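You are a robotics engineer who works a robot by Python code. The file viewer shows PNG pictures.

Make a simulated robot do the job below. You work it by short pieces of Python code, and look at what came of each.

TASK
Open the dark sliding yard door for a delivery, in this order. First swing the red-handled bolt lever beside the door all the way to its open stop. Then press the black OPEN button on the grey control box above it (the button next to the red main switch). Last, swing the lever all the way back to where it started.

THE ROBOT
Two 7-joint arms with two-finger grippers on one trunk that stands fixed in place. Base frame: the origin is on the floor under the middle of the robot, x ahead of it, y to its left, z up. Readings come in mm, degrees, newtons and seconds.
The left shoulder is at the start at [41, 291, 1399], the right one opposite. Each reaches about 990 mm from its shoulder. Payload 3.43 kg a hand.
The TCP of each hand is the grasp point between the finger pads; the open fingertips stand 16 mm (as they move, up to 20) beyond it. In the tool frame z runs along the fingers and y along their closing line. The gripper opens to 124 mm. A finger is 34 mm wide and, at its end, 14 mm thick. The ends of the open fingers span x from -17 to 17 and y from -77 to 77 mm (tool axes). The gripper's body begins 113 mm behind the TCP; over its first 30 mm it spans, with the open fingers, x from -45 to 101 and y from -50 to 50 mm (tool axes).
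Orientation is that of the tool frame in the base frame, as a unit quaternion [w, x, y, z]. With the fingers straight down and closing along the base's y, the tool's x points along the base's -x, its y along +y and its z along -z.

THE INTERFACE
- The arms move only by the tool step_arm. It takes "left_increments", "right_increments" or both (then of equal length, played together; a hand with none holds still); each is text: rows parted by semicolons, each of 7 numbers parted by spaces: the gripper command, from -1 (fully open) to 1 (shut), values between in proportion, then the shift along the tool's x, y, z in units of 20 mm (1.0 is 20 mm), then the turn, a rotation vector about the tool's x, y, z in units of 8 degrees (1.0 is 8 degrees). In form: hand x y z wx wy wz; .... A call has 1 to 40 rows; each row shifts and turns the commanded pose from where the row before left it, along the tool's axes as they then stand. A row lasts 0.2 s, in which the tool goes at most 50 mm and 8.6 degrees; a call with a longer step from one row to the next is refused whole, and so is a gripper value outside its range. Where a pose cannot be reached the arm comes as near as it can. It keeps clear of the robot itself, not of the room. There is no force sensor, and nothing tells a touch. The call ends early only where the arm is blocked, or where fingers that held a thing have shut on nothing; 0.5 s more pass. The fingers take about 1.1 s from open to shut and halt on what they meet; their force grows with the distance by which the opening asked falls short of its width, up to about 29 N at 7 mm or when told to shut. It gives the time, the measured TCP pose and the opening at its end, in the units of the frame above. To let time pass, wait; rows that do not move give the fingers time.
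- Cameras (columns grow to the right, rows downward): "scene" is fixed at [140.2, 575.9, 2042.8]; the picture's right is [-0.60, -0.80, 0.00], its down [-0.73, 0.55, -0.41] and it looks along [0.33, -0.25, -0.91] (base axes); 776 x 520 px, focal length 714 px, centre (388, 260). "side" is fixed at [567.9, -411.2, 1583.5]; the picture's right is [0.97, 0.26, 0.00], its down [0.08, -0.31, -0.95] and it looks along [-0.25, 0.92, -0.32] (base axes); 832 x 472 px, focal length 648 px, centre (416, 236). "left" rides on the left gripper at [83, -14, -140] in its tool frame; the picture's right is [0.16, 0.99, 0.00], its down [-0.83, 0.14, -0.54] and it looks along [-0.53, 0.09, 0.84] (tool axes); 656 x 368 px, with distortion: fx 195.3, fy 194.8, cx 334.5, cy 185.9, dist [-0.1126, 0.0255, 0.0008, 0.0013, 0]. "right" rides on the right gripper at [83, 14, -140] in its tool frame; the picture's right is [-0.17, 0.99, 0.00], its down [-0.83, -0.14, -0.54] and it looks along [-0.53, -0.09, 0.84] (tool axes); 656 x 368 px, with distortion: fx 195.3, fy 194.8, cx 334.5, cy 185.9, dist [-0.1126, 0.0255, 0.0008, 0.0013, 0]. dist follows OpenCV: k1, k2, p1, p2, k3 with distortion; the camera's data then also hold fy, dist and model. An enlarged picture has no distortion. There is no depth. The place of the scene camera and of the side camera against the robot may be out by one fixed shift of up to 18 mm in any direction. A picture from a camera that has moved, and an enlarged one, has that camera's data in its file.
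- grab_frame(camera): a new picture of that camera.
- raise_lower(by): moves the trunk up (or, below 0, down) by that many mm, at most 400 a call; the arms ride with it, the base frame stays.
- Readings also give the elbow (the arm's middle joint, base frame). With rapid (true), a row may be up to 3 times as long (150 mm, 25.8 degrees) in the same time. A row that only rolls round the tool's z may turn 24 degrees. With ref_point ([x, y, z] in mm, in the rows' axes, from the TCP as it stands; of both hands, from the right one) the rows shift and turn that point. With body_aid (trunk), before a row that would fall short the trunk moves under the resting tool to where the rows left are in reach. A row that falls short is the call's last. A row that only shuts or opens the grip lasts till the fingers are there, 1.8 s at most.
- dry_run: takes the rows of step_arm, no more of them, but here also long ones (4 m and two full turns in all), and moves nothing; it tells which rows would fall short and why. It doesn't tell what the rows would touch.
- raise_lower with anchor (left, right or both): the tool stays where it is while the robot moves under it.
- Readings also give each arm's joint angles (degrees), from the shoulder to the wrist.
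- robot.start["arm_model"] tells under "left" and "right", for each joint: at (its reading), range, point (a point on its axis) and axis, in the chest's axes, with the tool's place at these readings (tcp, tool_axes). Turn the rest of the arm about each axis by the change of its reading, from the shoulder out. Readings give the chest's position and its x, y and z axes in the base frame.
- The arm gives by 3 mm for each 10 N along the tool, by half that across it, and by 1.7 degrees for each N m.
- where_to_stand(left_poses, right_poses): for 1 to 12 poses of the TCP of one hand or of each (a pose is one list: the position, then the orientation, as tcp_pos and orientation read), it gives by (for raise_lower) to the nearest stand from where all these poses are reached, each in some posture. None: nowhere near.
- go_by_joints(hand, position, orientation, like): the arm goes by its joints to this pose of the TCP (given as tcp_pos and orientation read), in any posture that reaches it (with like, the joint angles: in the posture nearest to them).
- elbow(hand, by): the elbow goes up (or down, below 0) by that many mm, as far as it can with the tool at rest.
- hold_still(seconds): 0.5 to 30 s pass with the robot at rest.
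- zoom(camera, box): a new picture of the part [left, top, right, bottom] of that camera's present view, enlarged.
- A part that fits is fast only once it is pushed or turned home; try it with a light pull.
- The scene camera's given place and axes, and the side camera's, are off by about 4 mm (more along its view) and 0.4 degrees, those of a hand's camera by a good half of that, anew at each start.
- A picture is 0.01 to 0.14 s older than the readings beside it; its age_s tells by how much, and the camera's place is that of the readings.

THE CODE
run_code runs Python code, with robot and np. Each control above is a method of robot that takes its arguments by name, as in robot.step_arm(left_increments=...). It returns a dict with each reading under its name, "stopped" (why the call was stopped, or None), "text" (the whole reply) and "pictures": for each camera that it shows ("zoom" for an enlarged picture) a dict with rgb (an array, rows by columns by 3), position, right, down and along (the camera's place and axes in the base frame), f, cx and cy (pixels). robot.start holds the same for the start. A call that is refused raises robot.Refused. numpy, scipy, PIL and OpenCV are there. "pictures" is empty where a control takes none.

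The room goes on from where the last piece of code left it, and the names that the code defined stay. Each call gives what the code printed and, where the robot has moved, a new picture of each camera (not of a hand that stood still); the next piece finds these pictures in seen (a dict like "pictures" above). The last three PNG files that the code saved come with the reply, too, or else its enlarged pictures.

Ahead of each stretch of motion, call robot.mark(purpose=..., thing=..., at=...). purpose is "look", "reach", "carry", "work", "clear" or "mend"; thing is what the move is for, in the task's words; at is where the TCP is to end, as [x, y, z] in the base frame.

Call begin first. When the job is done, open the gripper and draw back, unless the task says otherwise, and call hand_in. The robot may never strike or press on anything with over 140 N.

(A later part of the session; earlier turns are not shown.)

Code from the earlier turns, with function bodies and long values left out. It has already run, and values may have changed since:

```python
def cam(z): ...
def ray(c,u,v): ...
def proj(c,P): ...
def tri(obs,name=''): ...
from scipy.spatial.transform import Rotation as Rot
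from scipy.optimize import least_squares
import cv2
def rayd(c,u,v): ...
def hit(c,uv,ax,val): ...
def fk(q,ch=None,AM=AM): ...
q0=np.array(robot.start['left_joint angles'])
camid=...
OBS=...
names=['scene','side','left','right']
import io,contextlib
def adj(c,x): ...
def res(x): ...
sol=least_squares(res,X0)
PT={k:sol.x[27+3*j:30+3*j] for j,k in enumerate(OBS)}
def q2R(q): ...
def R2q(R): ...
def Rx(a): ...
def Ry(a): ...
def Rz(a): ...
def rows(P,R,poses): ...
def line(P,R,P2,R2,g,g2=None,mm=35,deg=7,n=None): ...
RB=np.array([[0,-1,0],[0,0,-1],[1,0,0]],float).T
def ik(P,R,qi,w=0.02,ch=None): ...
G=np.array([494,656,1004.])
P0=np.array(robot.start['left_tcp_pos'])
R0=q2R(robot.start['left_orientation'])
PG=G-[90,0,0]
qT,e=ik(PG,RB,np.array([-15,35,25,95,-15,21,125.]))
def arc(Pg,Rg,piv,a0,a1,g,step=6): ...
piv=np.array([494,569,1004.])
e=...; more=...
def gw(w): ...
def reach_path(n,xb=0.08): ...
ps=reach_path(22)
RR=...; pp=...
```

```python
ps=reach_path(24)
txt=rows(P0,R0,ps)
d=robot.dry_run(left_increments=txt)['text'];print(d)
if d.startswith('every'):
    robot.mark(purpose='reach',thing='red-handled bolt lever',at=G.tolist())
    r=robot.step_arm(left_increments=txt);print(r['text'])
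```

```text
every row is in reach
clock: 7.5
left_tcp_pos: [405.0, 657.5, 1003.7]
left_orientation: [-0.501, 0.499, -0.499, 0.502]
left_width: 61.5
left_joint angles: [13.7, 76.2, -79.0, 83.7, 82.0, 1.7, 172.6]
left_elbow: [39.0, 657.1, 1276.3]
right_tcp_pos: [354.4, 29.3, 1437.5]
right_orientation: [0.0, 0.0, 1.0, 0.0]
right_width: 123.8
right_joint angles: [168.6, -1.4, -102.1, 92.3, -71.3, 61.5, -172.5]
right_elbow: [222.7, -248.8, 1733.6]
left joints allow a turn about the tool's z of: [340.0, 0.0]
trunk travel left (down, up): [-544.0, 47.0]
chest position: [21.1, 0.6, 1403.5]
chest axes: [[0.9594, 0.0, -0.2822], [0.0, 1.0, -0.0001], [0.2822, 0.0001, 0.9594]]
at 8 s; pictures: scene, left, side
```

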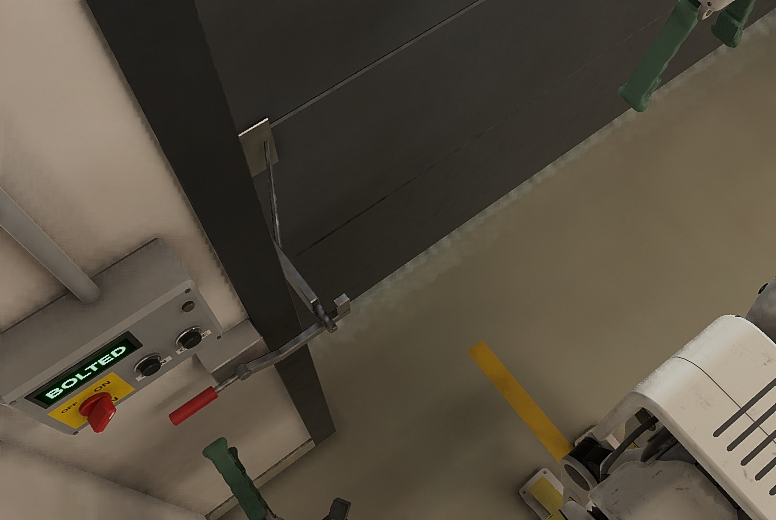

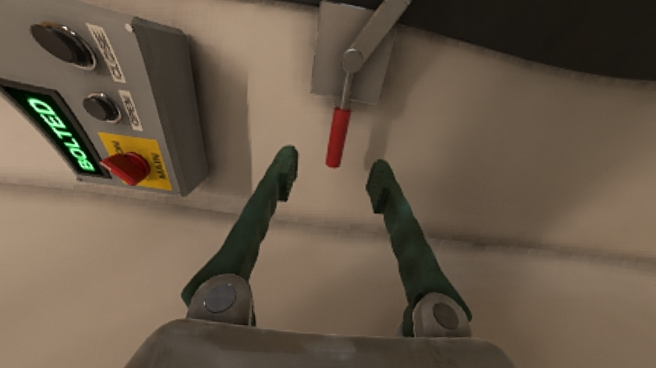

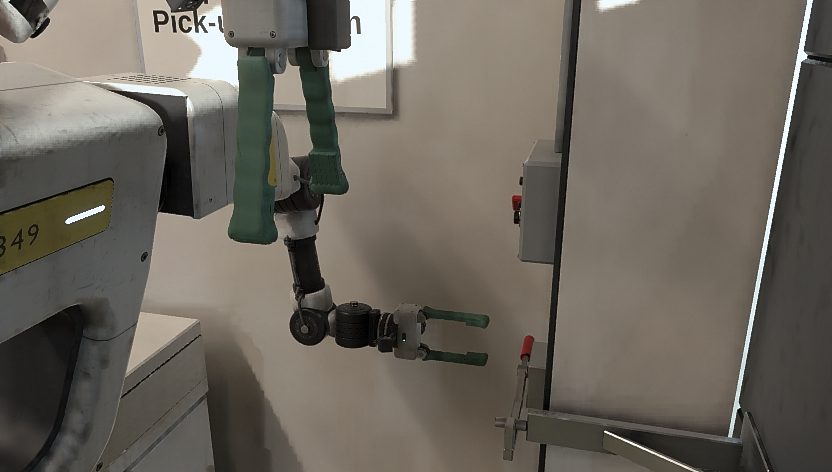

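```python
z10=robot.zoom(camera='left',box=[280,0,420,175])
z11=robot.zoom(camera='left',box=[10,10,200,200])
z12=robot.zoom(camera='side',box=[400,290,560,400])
c10,c11,c12=cam(z10),cam(z11),cam(z12)
for c in (c10,c11,c12): print({a:b for a,b in c.items() if a!='rgb'})
for k in PT: print(k,proj(c10,PT[k]).round(0),proj(c11,PT[k]).round(0))
```

```text
{'position': array([ 264.7,  573. , 1018.3]), 'right': array([ 0.0041, -0.1679, -0.9858]), 'down': array([-0.5383,  0.8304, -0.1437]), 'along': array([ 0.8427,  0.5312, -0.0869]), 'f': 367.7, 'cx': 295.6, 'cy': 393.6, 'age_s': 0.028}
{'position': array([ 264.7,  573. , 1018.3]), 'right': array([ 0.0041, -0.1679, -0.9858]), 'down': array([-0.5383,  0.8304, -0.1437]), 'along': array([ 0.8427,  0.5312, -0.0869]), 'f': 336.4, 'cx': 759.7, 'cy': 345.7, 'age_s': 0.028}
{'position': array([ 567.9, -411.2, 1583.5]), 'right': array([0.9655, 0.2604, 0.    ]), 'down': array([ 0.0827, -0.3065, -0.9483]), 'along': array([-0.2469,  0.9156, -0.3174]), 'f': 2782.2, 'cx': 141.4, 'cy': -231.7, 'age_s': 0.031}
hub [327. 155.] [788. 127.]
h0 [310. 252.] [773. 217.]
h1 [287. 357.] [752. 312.]
pin [ 482. -498.] [ 931. -470.]
open [-222.  229.] [286. 195.]
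close [-277.  103.] [235.  79.]
bL [250. 217.] [718. 184.]
bR [271.  18.] [737.   2.]
y1 [-159.  386.] [343. 339.]
y2 [-222.  276.] [286. 238.]
y3 [-78. 299.] [418. 259.]
d1 [-265.  367.] [247. 321.]
d2 [-404.  172.] [120. 143.]
d3 [-305.  189.] [210. 159.]
at 8 s; pictures: 028_zoom.png, 029_zoom.png, 030_zoom.png
```

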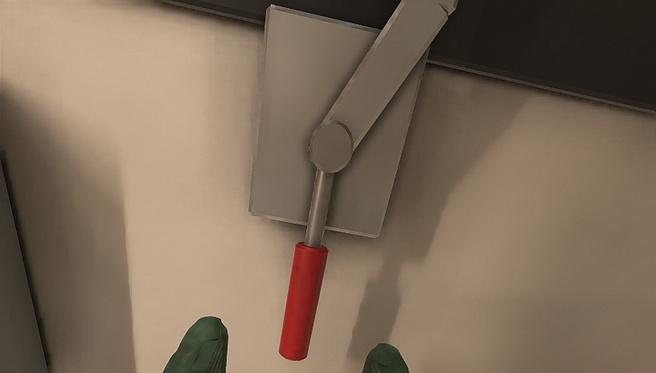

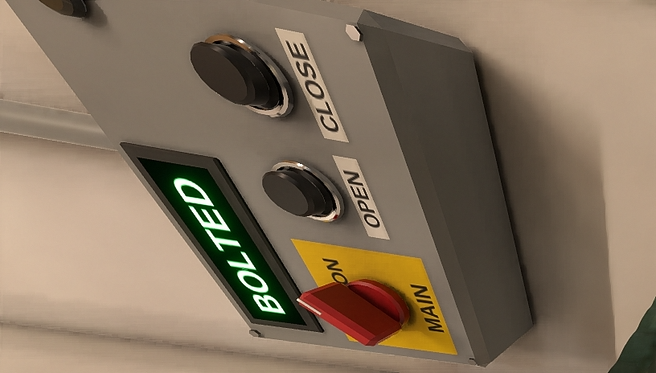

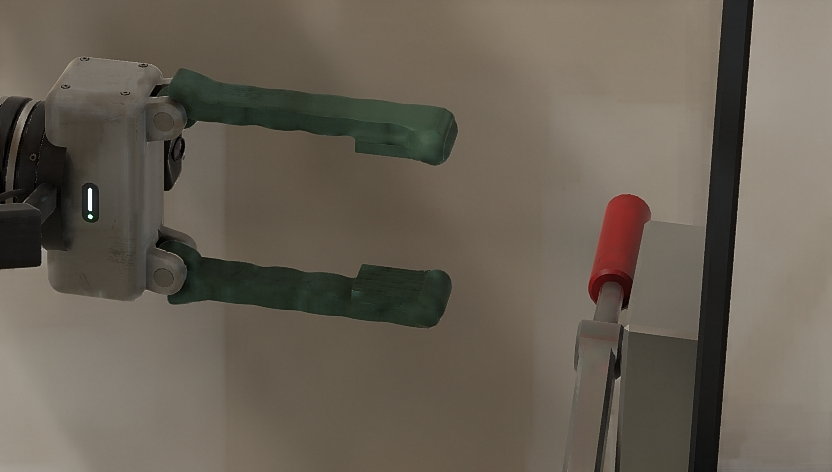

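```python
camid.update({id(c10):'left',id(c11):'left',id(c12):'side'})
OBS['hub']+=[(c10,(331,147))];OBS['h0']+=[(c10,(312,245))];OBS['h1']+=[(c10,(293,354))]
OBS['bL']+=[(c10,(251,211))];OBS['bR']+=[(c10,(272,7))]
OBS['open']+=[(c11,(285,193))];OBS['close']+=[(c11,(220,71))]
OBS['y2']+=[(c11,(291,238))];OBS['y3']+=[(c11,(421,258))]
OBS['d2']+=[(c11,(121,143))];OBS['d3']+=[(c11,(216,159))]
def adj(c,x):
    n=camid[id(c)];i=names.index(n)
    C=np.array([c['right'],c['down'],c['along']]).T
    d=C@x[3+6*i:6+6*i]+(x[:3] if i<2 else 0);R=Rot.from_rotvec(C@np.radians(x[6+6*i:9+6*i])).as_matrix()
    o={k:v for k,v in c.items()};o['position']=c['position']+d
    for k in('right','down','along'):o[k]=R@c[k]
    return o
def BA():
    global sol,PT
    with contextlib.redirect_stdout(io.StringIO()): X0=np.concatenate([np.zeros(27)]+[tri(v) for v in OBS.values()])
    sol=least_squares(res,X0,loss='soft_l1',f_scale=1.5);print(sol.cost,sol.x[:27].round(2))
    PT={k:sol.x[27+3*j:30+3*j] for j,k in enumerate(OBS)}
    for k,v in PT.items():print(k,v.round(1),[(proj(adj(c,sol.x),v)-uv).round(0).tolist() for c,uv in OBS[k]])
BA()
a10=adj(c10,sol.x)
print('handle dia',np.linalg.norm(hit(a10,(288,300),0,494)-hit(a10,(317,304),0,494)))
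print('block',[hit(a10,uv,0,508).round(1) for uv in [(250,213),(378,238),(271,5)]])
```

```text
17.09773260743578 [  3.26  -6.71 -14.77   0.42   0.06  -1.62   0.02   0.2   -0.05   0.9    2.96  -0.11   0.21   0.06  -0.08  -0.51  -1.48   3.45  -0.02  -0.11   0.03  -0.64   0.12   1.02
  -0.05  -0.46   0.  ]
hub [ 487.6  566.2 1003.7] [[-0.0, 1.0], [-1.0, -0.0], [-0.0, -0.0], [1.0, 0.0], [-1.0, -0.0]]
h0 [ 495.   614.9 1003.3] [[1.0, -2.0], [-1.0, -0.0], [3.0, -1.0], [1.0, 1.0], [-0.0, 2.0]]
h1 [ 494.4  685.8 1004.3] [[-1.0, 2.0], [-2.0, 0.0], [-4.0, 1.0], [-1.0, -1.0], [-2.0, 1.0]]
pin [470.5 420.7 995.7] [[0.0, -0.0], [1.0, 1.0], [1.0, -0.0], [-0.0, 1.0]]
open [ 465.4  644.8 1268.9] [[0.0, -0.0], [1.0, -0.0], [0.0, 0.0]]
close [ 465.2  592.4 1267.8] [[2.0, 0.0], [0.0, -2.0], [1.0, 0.0]]
bL [ 508.6  604.1 1041.5] [[1.0, -1.0], [0.0, -0.0], [1.0, 0.0], [0.0, 1.0], [0.0, 0.0]]
bR [ 509.6  516.9 1040.6] [[-0.0, 0.0], [2.0, 1.0], [-2.0, 0.0], [-1.0, -1.0], [0.0, -0.0]]
y1 [ 476.8  751.  1296.3] [[-0.0, -0.0], [0.0, -0.0]]
y2 [ 477.2  676.8 1295.4] [[-1.0, -0.0], [-0.0, -1.0], [-0.0, -0.0]]
y3 [ 477.1  676.9 1220.5] [[-0.0, -0.0], [-0.0, -0.0], [-0.0, 0.0]]
d1 [ 476.5  746.5 1356.5] [[-0.0, -0.0], [0.0, -0.0]]
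d2 [ 477.1  635.5 1355.9] [[-0.0, 0.0], [0.0, -0.0], [0.0, -1.0]]
d3 [ 476.7  635.8 1310.7] [[-1.0, 0.0], [-1.0, -1.0], [-0.0, -1.0]]
handle dia 18.415326551158977
block [array([ 508.,  605., 1042.]), array([508. , 605.7, 963.8]), array([ 508. ,  516.9, 1041.2])]
at 8 s; pictures: none, as the robot has not moved
```

```python
def pose(r): return np.array(r['left_tcp_pos']),q2R(r['left_orientation'])
def show(r):
    P,R=pose(r)
    print('stopped',r['stopped'],'t',r['clock'],'P',P,'rot vs RB',np.degrees(Rot.from_matrix(R@RB.T).as_rotvec()).round(2),'w',r['left_width'],'q',r['left_joint angles'],'el',r['left_elbow'],'chest',r['chest position'])
piv=np.array([494.5,566.5,1003.5])
G=np.array([493,655.,1003.8])
Pc,Rc=PG.copy(),RB.copy()
ps=[(Pc+(G-Pc)*t,RB,gw(w)) for t,w in ((0.25,60),(0.55,56),(0.8,52),(0.94,50),(1,50))]+[(G,RB,1)]
robot.mark(purpose='reach',thing='red-handled bolt lever',at=G.tolist())
r=robot.step_arm(left_increments=rows(Pc,Rc,ps));show(r)
Pc,Rc=G.copy(),RB.copy()
```

```text
stopped None t 9.8 P [ 495.6  655.3 1003.2] rot vs RB [0.8  0.11 0.  ] w 14.6 q [16.8, 72.5, -64.9, 80.6, 64.7, 3.9, 170.2] el [56.5, 650.7, 1258.0] chest [21.7, 0.5, 1404.0]
at 10 s; pictures: scene, left, side
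```

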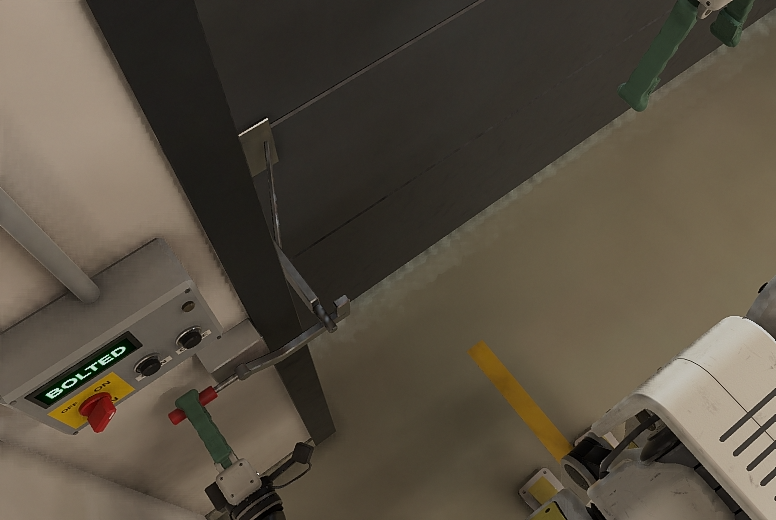

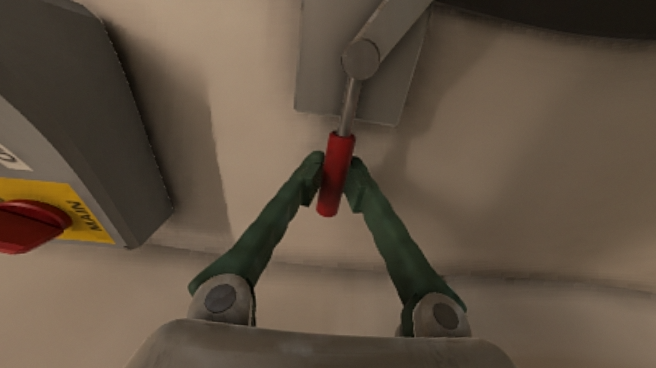

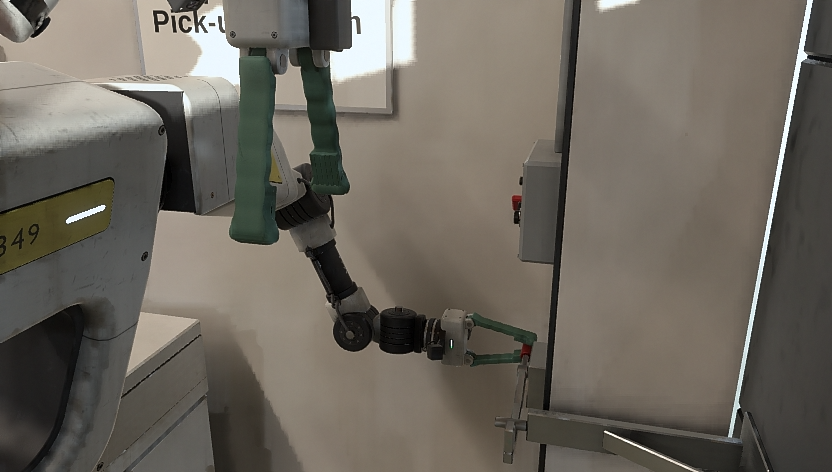

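```python
rG=r
z13=robot.zoom(camera='scene',box=[150,260,380,440])
z14=robot.zoom(camera='left',box=[260,0,440,230])
z15=robot.zoom(camera='side',box=[450,320,650,472])
c14=cam(z14);camid[id(c14)]='left'
for k in ('hub','h0','h1','bL'):print(k,proj(adj(c14,sol.x),PT[k]).round(1))
```

```text
hub [339.5 114.5]
h0 [316.7 234.3]
h1 [295.1 345.7]
bL [243.5 193.1]
at 10 s; pictures: 033_zoom.png, 034_zoom.png, 035_zoom.png
```

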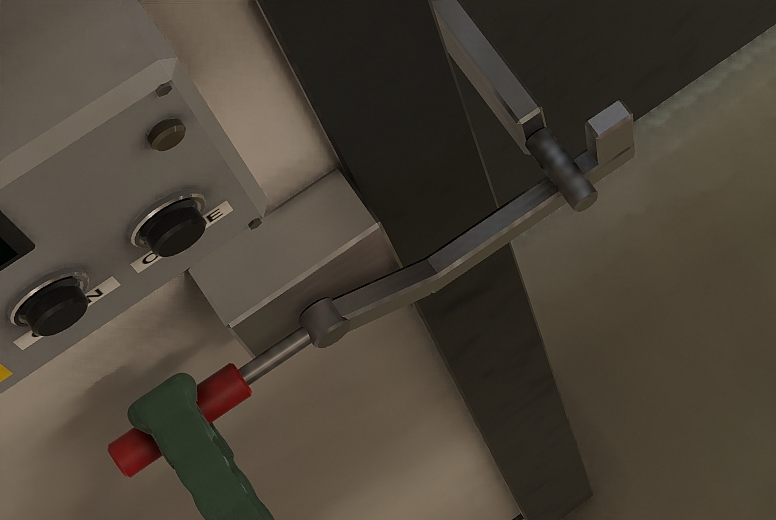

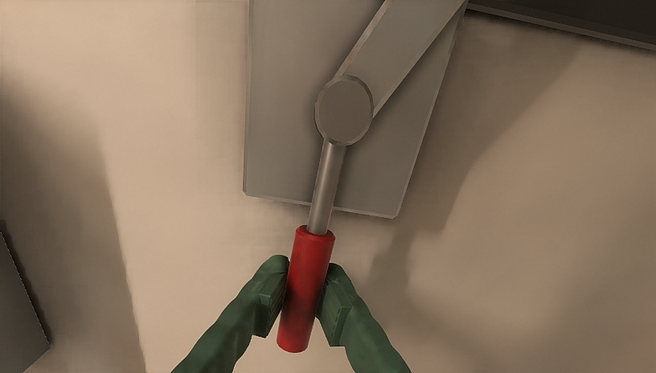

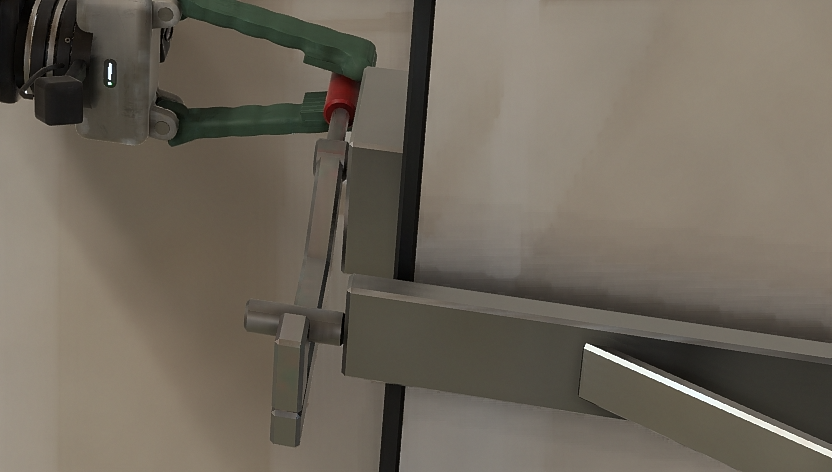

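```python
piv=np.array([494.5,566.0,1001.2])
ang=0
def swing(a1,step=6):
    global ang,Pc,Rc,r
    ps=arc(G,RB,piv,ang,a1,1,step)
    r=robot.step_arm(left_increments=rows(Pc,Rc,ps))
    Pc,Rc=ps[-1][:2];ang=a1
    P,R=pose(r);e=Rx(-ang)@(P-Pc);er=np.degrees(Rot.from_matrix(Rx(-ang)@R@RB.T).as_rotvec())
    print(ang,'err x,rad,tan',e.round(1),'rot',er.round(2),'w',r['left_width'],r['stopped'],r['clock'],r['left_joint angles'])
    return e,er
robot.mark(purpose='work',thing='red-handled bolt lever',at=(piv+Rx(75)@(G-piv)).round(0).tolist())
e,er=swing(25,5)
```

```text
25 err x,rad,tan [ 3.9 -0.2 -3.5] rot [ 0.72  0.4  -0.03] w 14.2 None 11.2 [17.0, 78.1, -66.0, 89.1, 65.0, 0.0, 143.2]
at 11 s; pictures: scene, left, side
```

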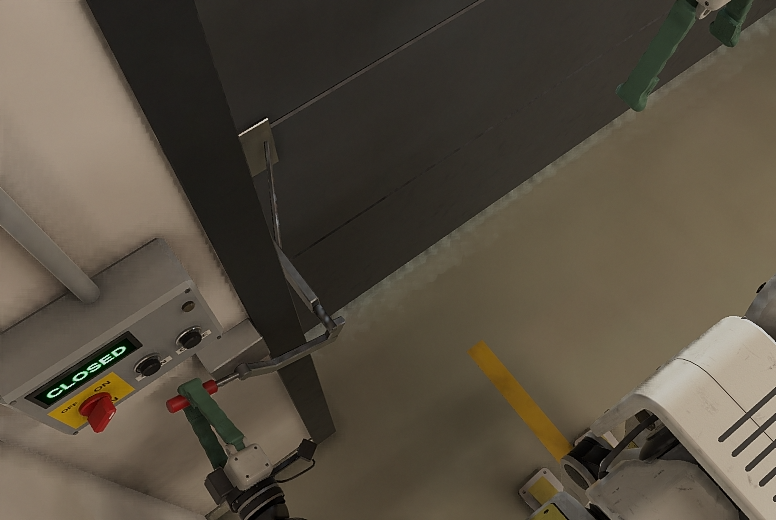

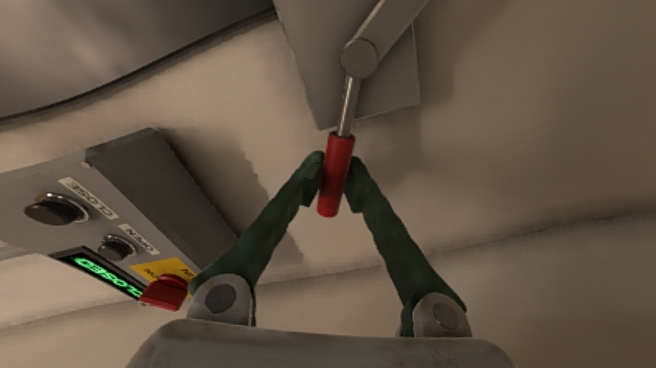

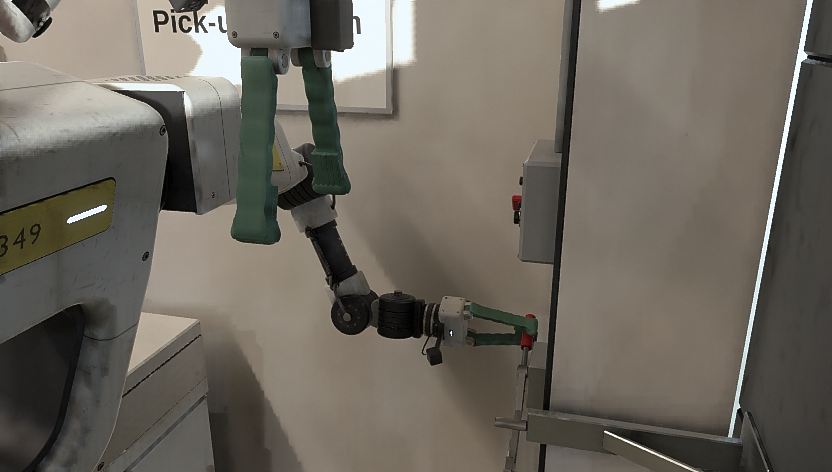

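```python
print(r['text'])
def gray(p): return cv2.cvtColor(np.ascontiguousarray(p['rgb']).astype(np.uint8),cv2.COLOR_RGB2GRAY).astype(np.float32)
def redaxis(p):
    im=p['rgb'].astype(float)[120:225,300:375]
    m=(im[...,0]>1.9*im[...,1])&(im[...,0]>45)
    v,u=np.nonzero(m);C=np.cov(u,v);w,V=np.linalg.eigh(C);d=V[:,1]*np.sign(V[1,1])
    return round(u.mean()+300,1),round(v.mean()+120,1),round(np.degrees(np.arctan2(d[0],d[1])),2)
def tcpang(r):
    P,_=pose(r);return np.degrees(np.arctan2(P[2]-piv[2],P[1]-piv[1]))
print(redaxis(rG['pictures']['left']) if rG['pictures'] else None, redaxis(seen['left']),tcpang(rG),tcpang(r))
prev=tcpang(r)
while ang<60:
    e,er=swing(ang+6,6)
    a=tcpang(r);pic=r['pictures'].get('left') or robot.grab_frame(camera='left')['pictures']['left']
    print('   tcp angle',round(a,1),'adv',round(a-prev,1),redaxis(pic),r['chest position'])
    if r['stopped'] or a-prev<4.3 or r['left_width']>16 or abs(e[0])>7: break
    prev=a
```

```text
clock: 11.2
left_tcp_pos: [496.9, 646.9, 1037.9]
left_orientation: [0.597, -0.378, 0.6, -0.374]
left_width: 14.2
left_joint angles: [17.0, 78.1, -66.0, 89.1, 65.0, 0.0, 143.2]
left_elbow: [53.1, 661.6, 1291.2]
right_tcp_pos: [355.3, 31.2, 1438.1]
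right_orientation: [-0.001, 0.0, 1.0, -0.001]
right_width: 123.8
right_joint angles: [168.5, -1.4, -102.1, 92.3, -71.2, 61.5, -172.5]
right_elbow: [224.4, -252.1, 1737.5]
left joints allow a turn about the tool's z of: [320.0, -30.0]
trunk travel left (down, up): [-544.0, 47.0]
chest position: [23.8, 1.1, 1404.5]
chest axes: [[0.9594, -0.0002, -0.282], [0.0, 1.0, -0.0007], [0.282, 0.0006, 0.9594]]
None (np.float64(334.5), np.float64(172.1), np.float64(-11.14)) 1.2830056562347731 24.401252511808796
31 err x,rad,tan [ 3.5 -0.3 -3.2] rot [ 0.98  0.26 -0.13] w 14.2 None 12.0 [17.1, 79.3, -66.1, 91.3, 65.2, -0.7, 136.2]
   tcp angle 30.6 adv 6.2 (np.float64(334.6), np.float64(172.1), np.float64(-11.38)) [23.8, 1.5, 1404.5]
37 err x,rad,tan [ 3.7 -0.  -4. ] rot [ 0.74  0.22 -0.25] w 14.2 None 12.6 [17.1, 80.3, -66.2, 93.4, 65.2, -1.7, 129.4]
   tcp angle 36.1 adv 5.4 (np.float64(334.5), np.float64(172.6), np.float64(-11.56)) [23.9, 1.5, 1404.4]
43 err x,rad,tan [ 3.5 -1.7 -4. ] rot [ 0.87  0.46 -0.24] w 14.2 None 13.2 [17.2, 81.3, -66.2, 95.6, 65.2, -2.6, 122.3]
   tcp angle 42.1 adv 6.0 (np.float64(334.5), np.float64(173.2), np.float64(-11.08)) [23.9, 1.5, 1404.4]
49 err x,rad,tan [ 3.6 -1.5 -3.9] rot [ 0.83  0.6  -0.21] w 14.2 None 13.7 [17.2, 82.0, -66.3, 97.8, 65.2, -3.7, 115.1]
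   tcp angle 48.1 adv 6.1 (np.float64(334.2), np.float64(173.8), np.float64(-11.2)) [23.9, 1.5, 1404.4]
55 err x,rad,tan [ 4.5 -2.  -4.2] rot [ 0.87  0.22 -0.44] w 14.2 None 14.6 [17.2, 82.5, -66.2, 99.6, 65.3, -4.3, 107.8]
   tcp angle 54.0 adv 5.8 (np.float64(334.1), np.float64(173.9), np.float64(-11.53)) [23.9, 1.5, 1404.5]
61 err x,rad,tan [ 3.9 -3.2 -4. ] rot [ 0.83  0.42 -0.31] w 14.2 None 15.2 [17.3, 82.9, -66.2, 101.7, 65.5, -5.3, 100.4]
   tcp angle 60.1 adv 6.1 (np.float64(334.1), np.float64(174.0), np.float64(-11.69)) [24.3, 1.6, 1404.4]
at 15 s; pictures: scene, left, side
```

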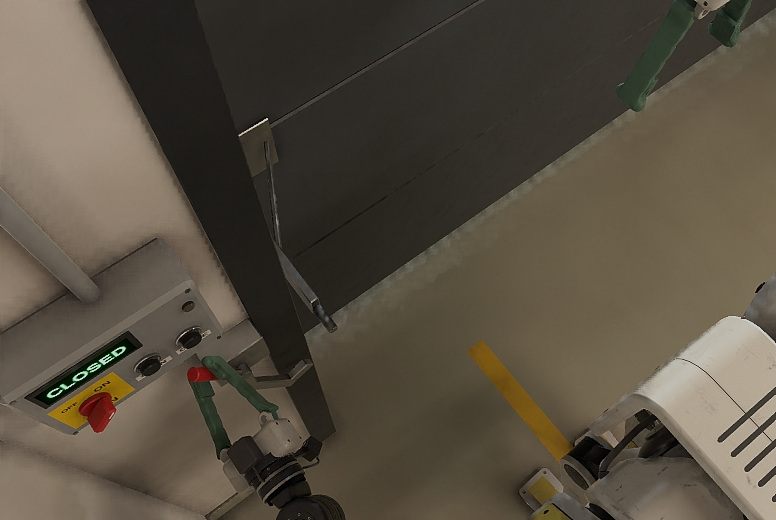

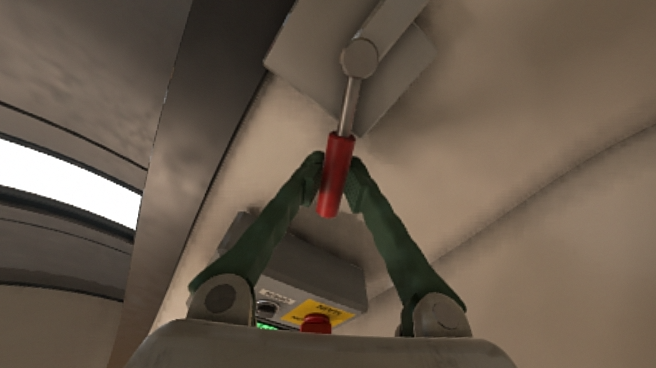

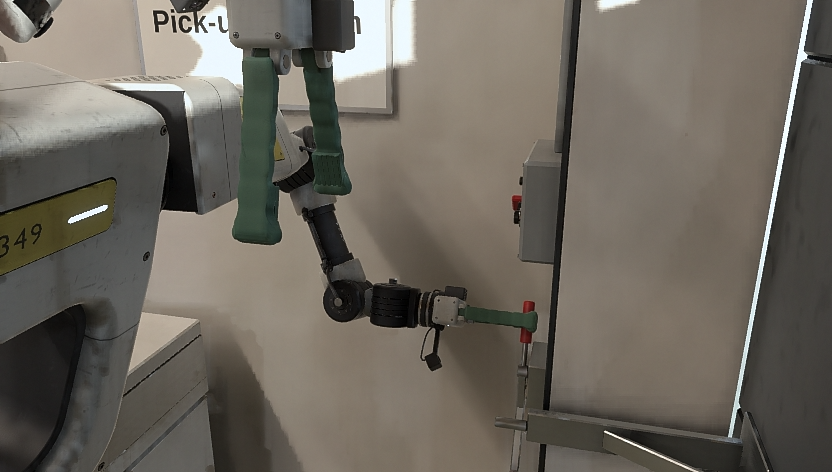

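```python
robot.mark(purpose='work',thing='red-handled bolt lever',at=(piv+Rx(90)@(G-piv)).round(0).tolist())
prev=tcpang(r)
while ang<100:
    e,er=swing(ang+6,6)
    a=tcpang(r);pic=r['pictures'].get('left') or robot.grab_frame(camera='left')['pictures']['left']
    ra=redaxis(pic)
    print('   tcp angle',round(a,1),'adv',round(a-prev,1),ra,r['chest position'])
    if r['stopped'] or a-prev<4.6 or r['left_width']>15.5 or abs(e[0])>7 or abs(ra[2]+11.5)>1.8: break
    prev=a
```

```text
67 err x,rad,tan [ 3.7 -2.9 -5.4] rot [ 0.67  0.26 -0.44] w 13.9 None 15.7 [17.4, 83.2, -66.2, 103.4, 65.4, -6.0, 93.3]
   tcp angle 65.2 adv 5.1 (np.float64(334.4), np.float64(173.8), np.float64(-11.57)) [22.9, 1.6, 1405.2]
73 err x,rad,tan [ 4.7 -4.2 -4.1] rot [ 0.9   0.39 -0.43] w 13.9 None 16.2 [17.4, 83.2, -66.1, 105.1, 65.5, -6.9, 85.3]
   tcp angle 72.0 adv 6.9 (np.float64(334.4), np.float64(174.1), np.float64(-11.35)) [22.9, 1.4, 1405.3]
79 err x,rad,tan [ 3.9 -5.  -4.6] rot [ 0.61  0.21 -0.47] w 13.9 None 16.9 [17.5, 83.0, -66.1, 106.6, 65.6, -7.4, 78.3]
   tcp angle 77.6 adv 5.6 (np.float64(334.3), np.float64(173.8), np.float64(-11.45)) [23.9, 2.2, 1403.8]
85 err x,rad,tan [  3.8  -6.2 -13.2] rot [-1.4   0.9  -0.28] w 15.5 None 17.5 [17.5, 82.7, -66.0, 107.4, 65.9, -8.3, 73.0]
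   tcp angle 77.7 adv 0.1 (np.float64(333.8), np.float64(174.6), np.float64(-6.72)) [23.9, 5.3, 1404.6]
at 17 s; pictures: scene, right, left, side
```

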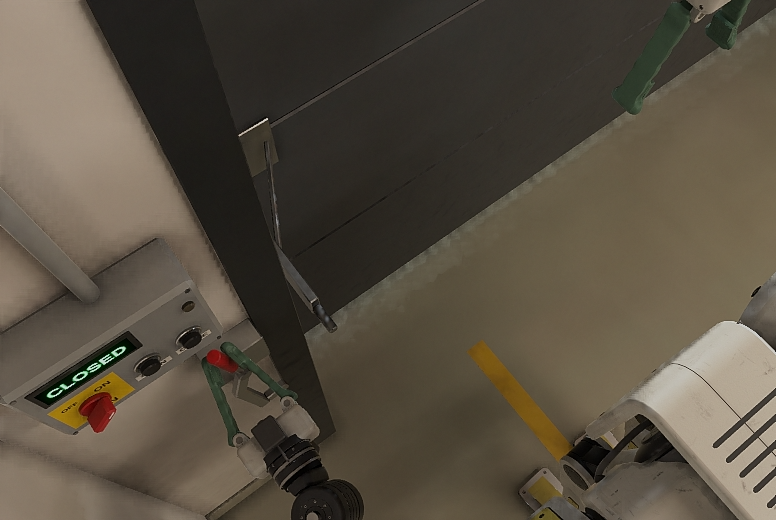

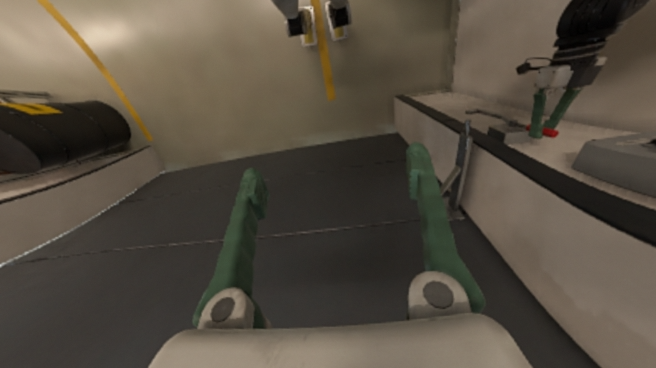

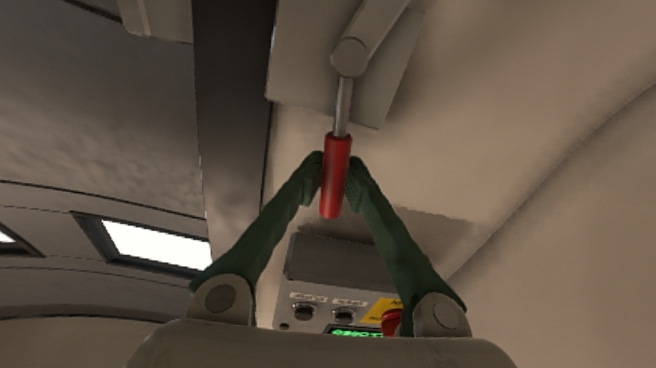

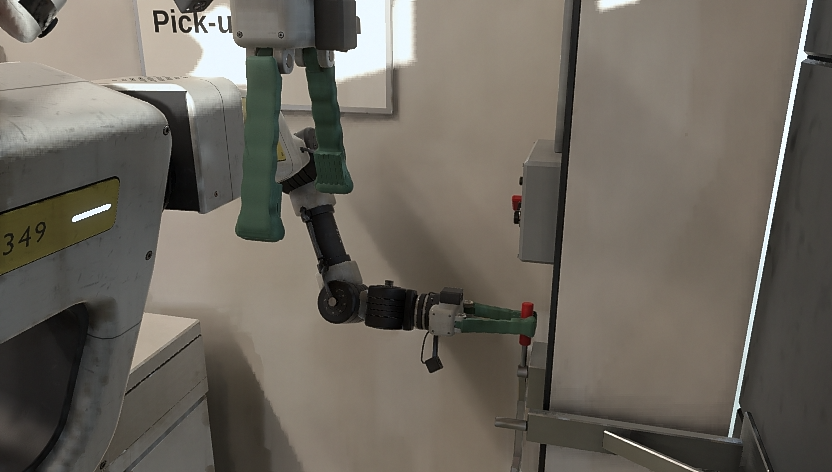

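```python
rS=r;show(r)
z16=robot.zoom(camera='left',box=[255,0,435,230])
z17=robot.zoom(camera='left',box=[265,260,405,340])
z18=robot.zoom(camera='side',box=[450,280,650,472])
c16,c17=cam(z16),cam(z17);camid[id(c16)]='left';camid[id(c17)]='left'
for k in ('hub','bL','bR'):print(k,proj(adj(c16,sol.x),PT[k]).round(1))
for k in ('open','close','y3'):print(k,proj(adj(c17,sol.x),PT[k]).round(1))
print(c16['f'],c17['f'])
```

```text
stopped None t 17.5 P [ 496.8  583.8 1082.8] rot vs RB [83.59  0.94  0.44] w 15.5 q [17.5, 82.7, -66.0, 107.4, 65.9, -8.3, 73.0] el [53.9, 669.1, 1322.1] chest [23.9, 5.3, 1404.6]
hub [326.1 122.7]
bL [371.1 228.7]
bR [201.9 178. ]
open [359.6 285. ]
close [186.6 265.2]
y3 [514.  176.5]
285.1 789.9
at 17 s; pictures: 060_zoom.png, 061_zoom.png, 062_zoom.png
```

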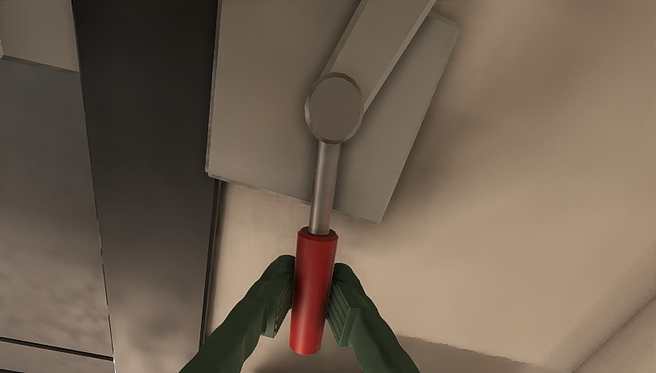

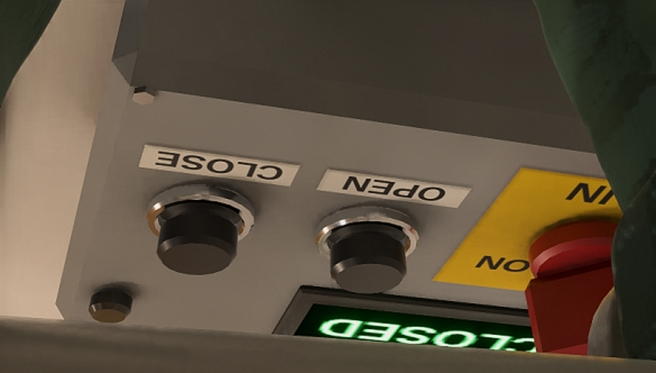

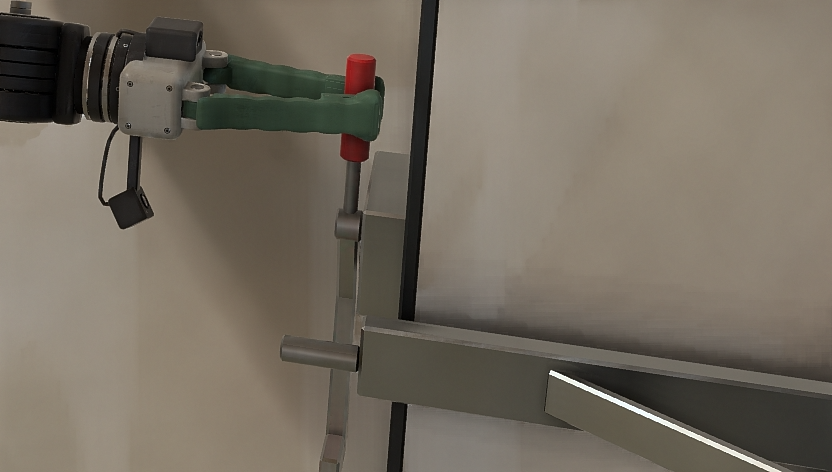

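```python
OBS['hub']+=[(c14,(344,111)),(c16,(334,108))]
OBS['bL']+=[(c14,(245,192)),(c16,(379,222))];OBS['bR']+=[(c16,(207,173))]
OBS['open']+=[(c17,(368,277))];OBS['close']+=[(c17,(196,258))]
OBS['y3']+=[(c17,(521,168))];OBS['y2']+=[(c17,(432,281))];OBS['d3']+=[(c17,(302,286))]
BA()
```

```text
25.49472513971667 [  3.64  -6.72 -13.72  -0.91  -0.03  -1.47  -0.03   0.14   0.    -0.21   3.16  -0.83   0.14   0.19  -0.21  -0.79  -0.19   6.37  -0.02   0.1    0.11  -0.44   0.49   1.08
  -0.11  -0.44   0.06]
hub [ 489.9  568.4 1001.7] [[1.0, 1.0], [-1.0, -1.0], [-1.0, -0.0], [1.0, 1.0], [2.0, -0.0], [-1.0, 3.0], [-1.0, 2.0]]
h0 [ 497.2  617.4 1002. ] [[1.0, -2.0], [-1.0, -0.0], [3.0, -0.0], [0.0, 1.0], [0.0, 1.0]]
h1 [ 496.8  688.6 1002.9] [[-1.0, 2.0], [-2.0, 0.0], [-4.0, 1.0], [-1.0, -2.0], [-2.0, 1.0]]
pin [472.6 422.9 993.9] [[0.0, -0.0], [0.0, 0.0], [1.0, -0.0], [-0.0, 1.0]]
open [ 467.9  647.3 1267.4] [[0.0, 0.0], [1.0, -0.0], [0.0, -0.0], [-0.0, -0.0]]
close [ 467.5  595.1 1266.5] [[0.0, 1.0], [2.0, -1.0], [1.0, 0.0], [-1.0, 0.0]]
bL [ 510.9  606.7 1040.1] [[0.0, -1.0], [1.0, -0.0], [1.0, 0.0], [0.0, 1.0], [1.0, 0.0], [0.0, 1.0], [-3.0, 0.0]]
bR [ 511.8  519.4 1039.7] [[-1.0, 0.0], [2.0, 1.0], [-1.0, 0.0], [-1.0, -2.0], [0.0, -0.0], [-1.0, -2.0]]
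y1 [ 479.6  753.7 1294.7] [[-0.0, -0.0], [0.0, -0.0]]
y2 [ 479.7  679.1 1294.1] [[-0.0, -0.0], [0.0, -1.0], [-1.0, -1.0], [1.0, -1.0]]
y3 [ 479.5  679.2 1219.5] [[0.0, -1.0], [0.0, -0.0], [-1.0, -0.0], [1.0, -0.0]]
d1 [ 479.4  749.1 1355.1] [[-0.0, -0.0], [0.0, -0.0]]
d2 [ 480.   637.8 1354.2] [[-0.0, 0.0], [1.0, -0.0], [1.0, -2.0]]
d3 [ 479.7  638.  1308.9] [[-1.0, -0.0], [-0.0, -1.0], [1.0, -2.0], [0.0, 1.0]]
at 17 s; pictures: none, as the robot has not moved
```

```python
B=np.array([467.3,646.8,1267.3])
RP=Rx(82)@RB
P80=piv+Rx(81)@(G-piv)
PP=np.array([420,B[1],B[2]])
g0=gw(54)
ps1=[(Pc,Rc,g0),(Pc+(P80-Pc)*0.5-[15,0,0],Rx(83.5)@RB,g0),(P80-[40,0,0],RP,g0)]
A=P80-[40,0,0];C1=np.array([415,A[1],A[2]]);C2=np.array([412,PP[1]-20,PP[2]-50])
ps2=[]
for i,t in enumerate(np.linspace(0,1,9)[1:]):
    p=(1-t)**3*A+3*(1-t)**2*t*C1+3*(1-t)*t*t*C2+t**3*PP
    ps2.append((p,RP,g0 if i<1 else 1));print(p.round(0))
txt=rows(Pc,Rc,ps1+ps2)
d=robot.dry_run(left_increments=rows(Pc,Rc,ps1+ps2+[(PP+[40,0,0],RP,1)]))['text'];print(d)
if d.startswith('every'):
    robot.mark(purpose='clear',thing='red-handled bolt lever',at=A.round(0).tolist())
    r=robot.step_arm(left_increments=rows(Pc,Rc,ps1));show(r);Pc,Rc=ps1[-1][:2];print(Pc)
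    if not r['stopped']:
        robot.mark(purpose='reach',thing='black OPEN button',at=PP.round(0).tolist())
        r=robot.step_arm(left_increments=rows(Pc,Rc,ps2));show(r);Pc,Rc=ps2[-1][:2];print(Pc)
```

```text
[ 440.  580. 1095.]
[ 431.  585. 1110.]
[ 424.  594. 1133.]
[ 419.  605. 1160.]
[ 417.  616. 1189.]
[ 416.  628. 1218.]
[ 418.  638. 1245.]
[ 420.  647. 1267.]
every row is in reach
stopped None t 19.3 P [ 454.   576.9 1088.6] rot vs RB [82.05  0.   -0.25] w 53.5 q [12.5, 85.2, -68.7, 110.5, 73.3, -5.7, 73.6] el [49.1, 671.4, 1337.5] chest [20.9, -0.3, 1405.4]
[ 453.          577.3546777  1089.51099192]
stopped None t 21.3 P [ 421.5  646.1 1266.2] rot vs RB [82.05 -0.06  0.06] w 0.0 q [35.3, 115.1, -88.3, 122.2, 70.0, -3.1, 91.5] el [-2.5, 654.1, 1523.3] chest [21.5, -1.2, 1403.6]
[ 420.   646.8 1267.3]
at 21 s; pictures: scene, right, left, side
```

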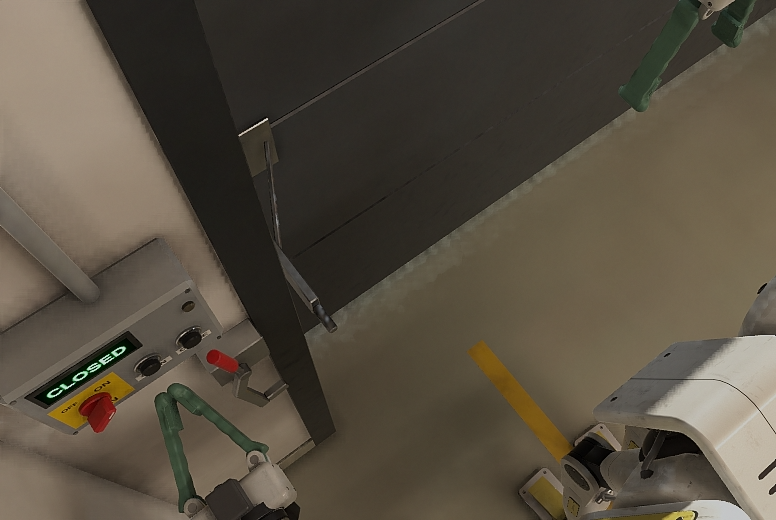

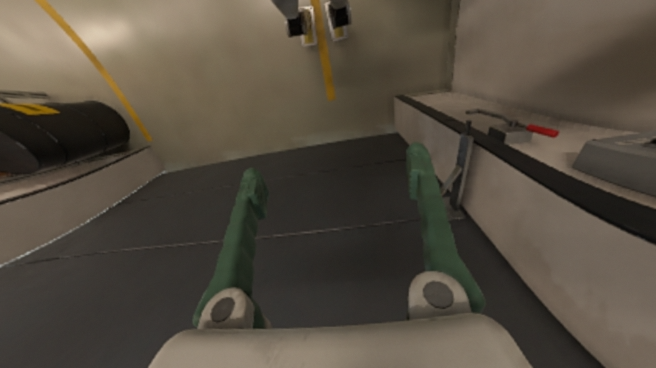

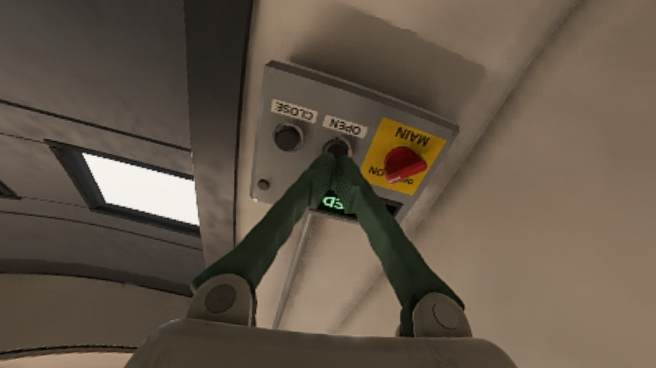

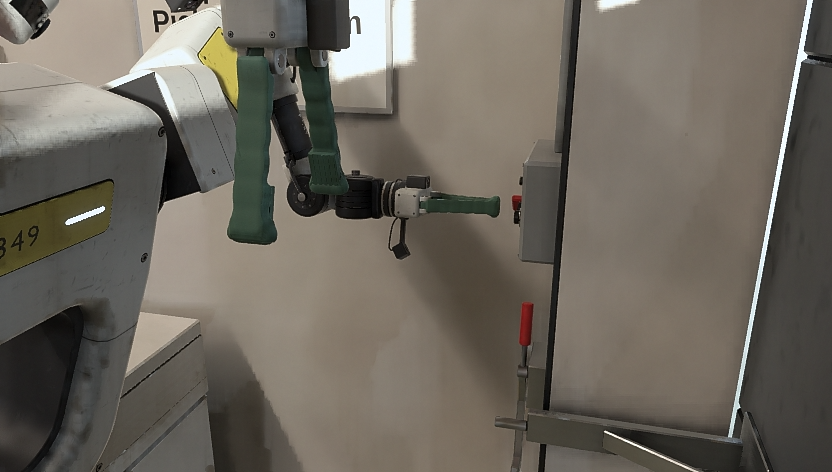

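```python
z19=robot.zoom(camera='side',box=[440,170,580,250])
z20=robot.zoom(camera='scene',box=[90,310,290,440])
z21=robot.zoom(camera='side',box=[450,280,650,472])
z22=robot.zoom(camera='left',box=[260,95,440,200])
c19,c20,c21,c22=cam(z19),cam(z20),cam(z21),cam(z22);camid.update({id(c19):'side',id(c20):'scene',id(c21):'side',id(c22):'left'})
P,R=pose(r)
for c in (c19,c20,c22):
    a=adj(c,sol.x);print(c['f'],'tip',proj(a,P+R[:,2]*20).round(0),'open',proj(a,PT['open']).round(0),'close',proj(a,PT['close']).round(0))
def redc(c,top=0):
    im=c['rgb'].astype(float);m=(im[...,0]>1.9*im[...,1])&(im[...,0]>45);v,u=np.nonzero(m);return v.min(),v.max(),u.min(),u.max()
print(redc(cam(z18)),redc(c21))
from PIL import Image
for n,c in (('a',c19),('b',c20),('c',c22)): Image.fromarray(c['rgb'].astype(np.uint8)).save(n+'.png')
```

```text
3825.6 tip [375. 220.] open [468. 222.] close [445. 275.]
2771.7 tip [292. 311.] open [241. 239.] close [402. 134.]
656.1 tip [281. 263.] open [282. 227.] close [111. 175.]
(np.int64(54), np.int64(161), np.int64(341), np.int64(375)) (np.int64(54), np.int64(161), np.int64(340), np.int64(375))
at 21 s; pictures: a.png, b.png, c.png
```

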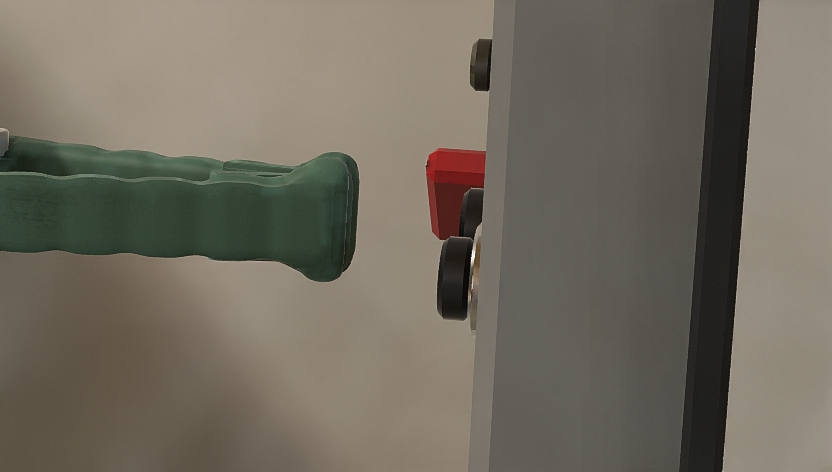

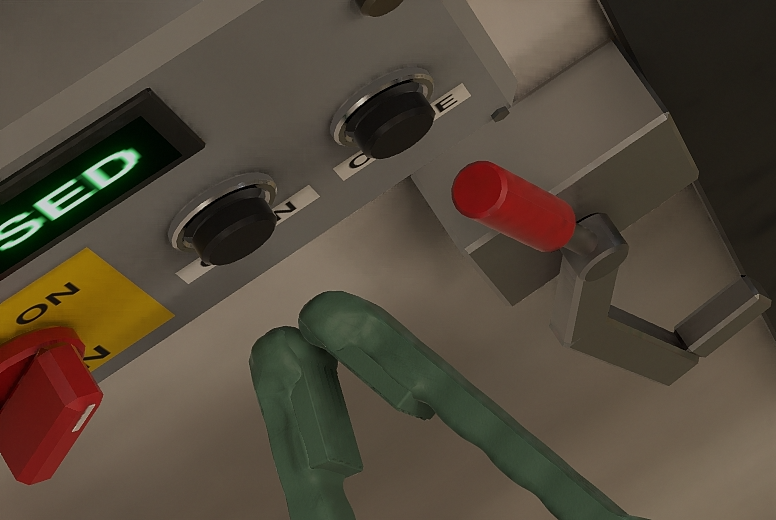

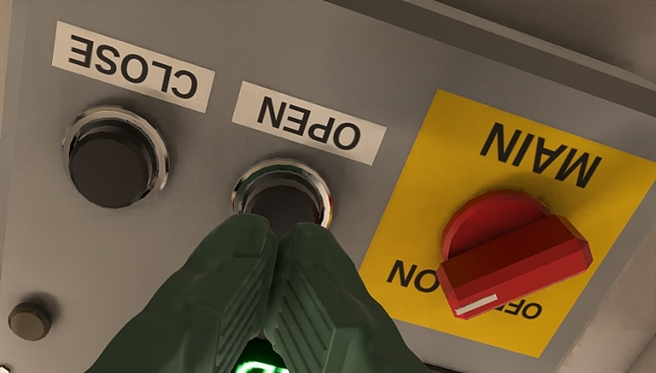

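```python
PE=Pc+[39,0.5,0.5]
ps=[(Pc+(PE-Pc)*t,RP,1) for t in (0.35,0.65,0.82,0.93,1)]
robot.mark(purpose='work',thing='black OPEN button',at=PE.round(0).tolist())
r=robot.step_arm(left_increments=rows(Pc,Rc,ps));show(r);Pc,Rc=ps[-1][:2];print(Pc)
z23=robot.zoom(camera='side',box=[440,170,580,250])
z24=robot.zoom(camera='scene',box=[10,280,230,450])
```

```text
stopped None t 22.6 P [ 454.4  646.3 1265.8] rot vs RB [82.05 -0.19 -0.06] w 0.0 q [35.8, 112.7, -81.6, 119.8, 63.5, -6.2, 92.8] el [5.4, 656.9, 1514.6] chest [20.6, -0.1, 1402.9]
[ 459.   647.3 1267.8]
at 23 s; pictures: scene, left, side, 072_zoom.png, 073_zoom.png
```

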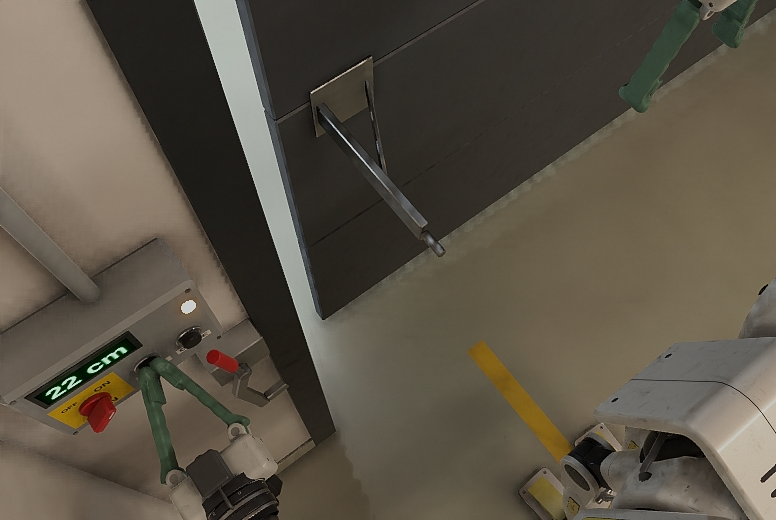

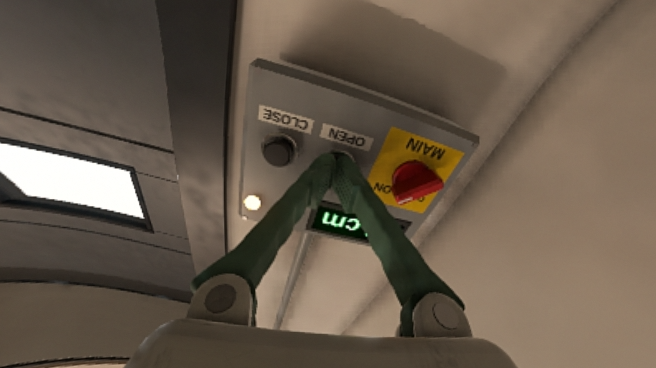

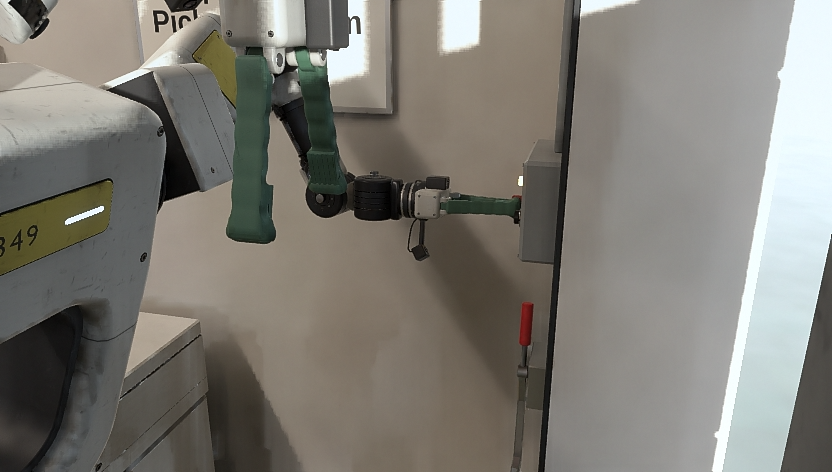

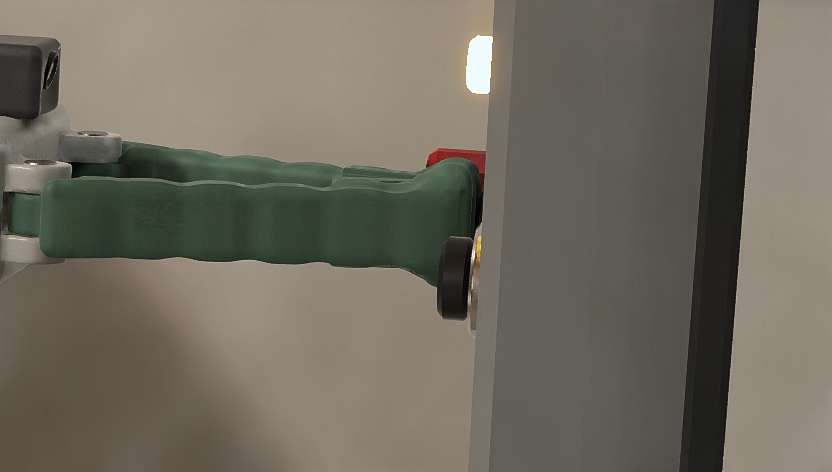

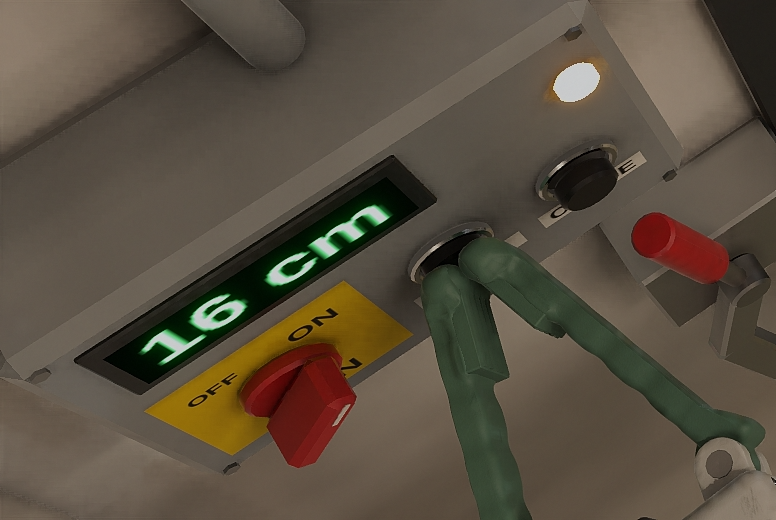

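```python
PB=Pc-[36,0,0]
ps=[(Pc+(PB-Pc)*t,RP,1) for t in (0.45,1)]
robot.mark(purpose='clear',thing='black OPEN button',at=PB.round(0).tolist())
r=robot.step_arm(left_increments=rows(Pc,Rc,ps));show(r);Pc,Rc=ps[-1][:2];print(Pc)
z24=robot.zoom(camera='scene',box=[10,280,230,450])
```

```text
stopped None t 25.0 P [ 423.3  646.7 1266.6] rot vs RB [82.22 -0.06  0.06] w 0.0 q [35.3, 115.1, -87.8, 122.1, 69.5, -3.4, 91.6] el [-0.7, 652.2, 1527.0] chest [22.5, 0.4, 1403.3]
[ 423.   647.3 1267.8]
at 25 s; pictures: scene, left, side, 076_zoom.png
```

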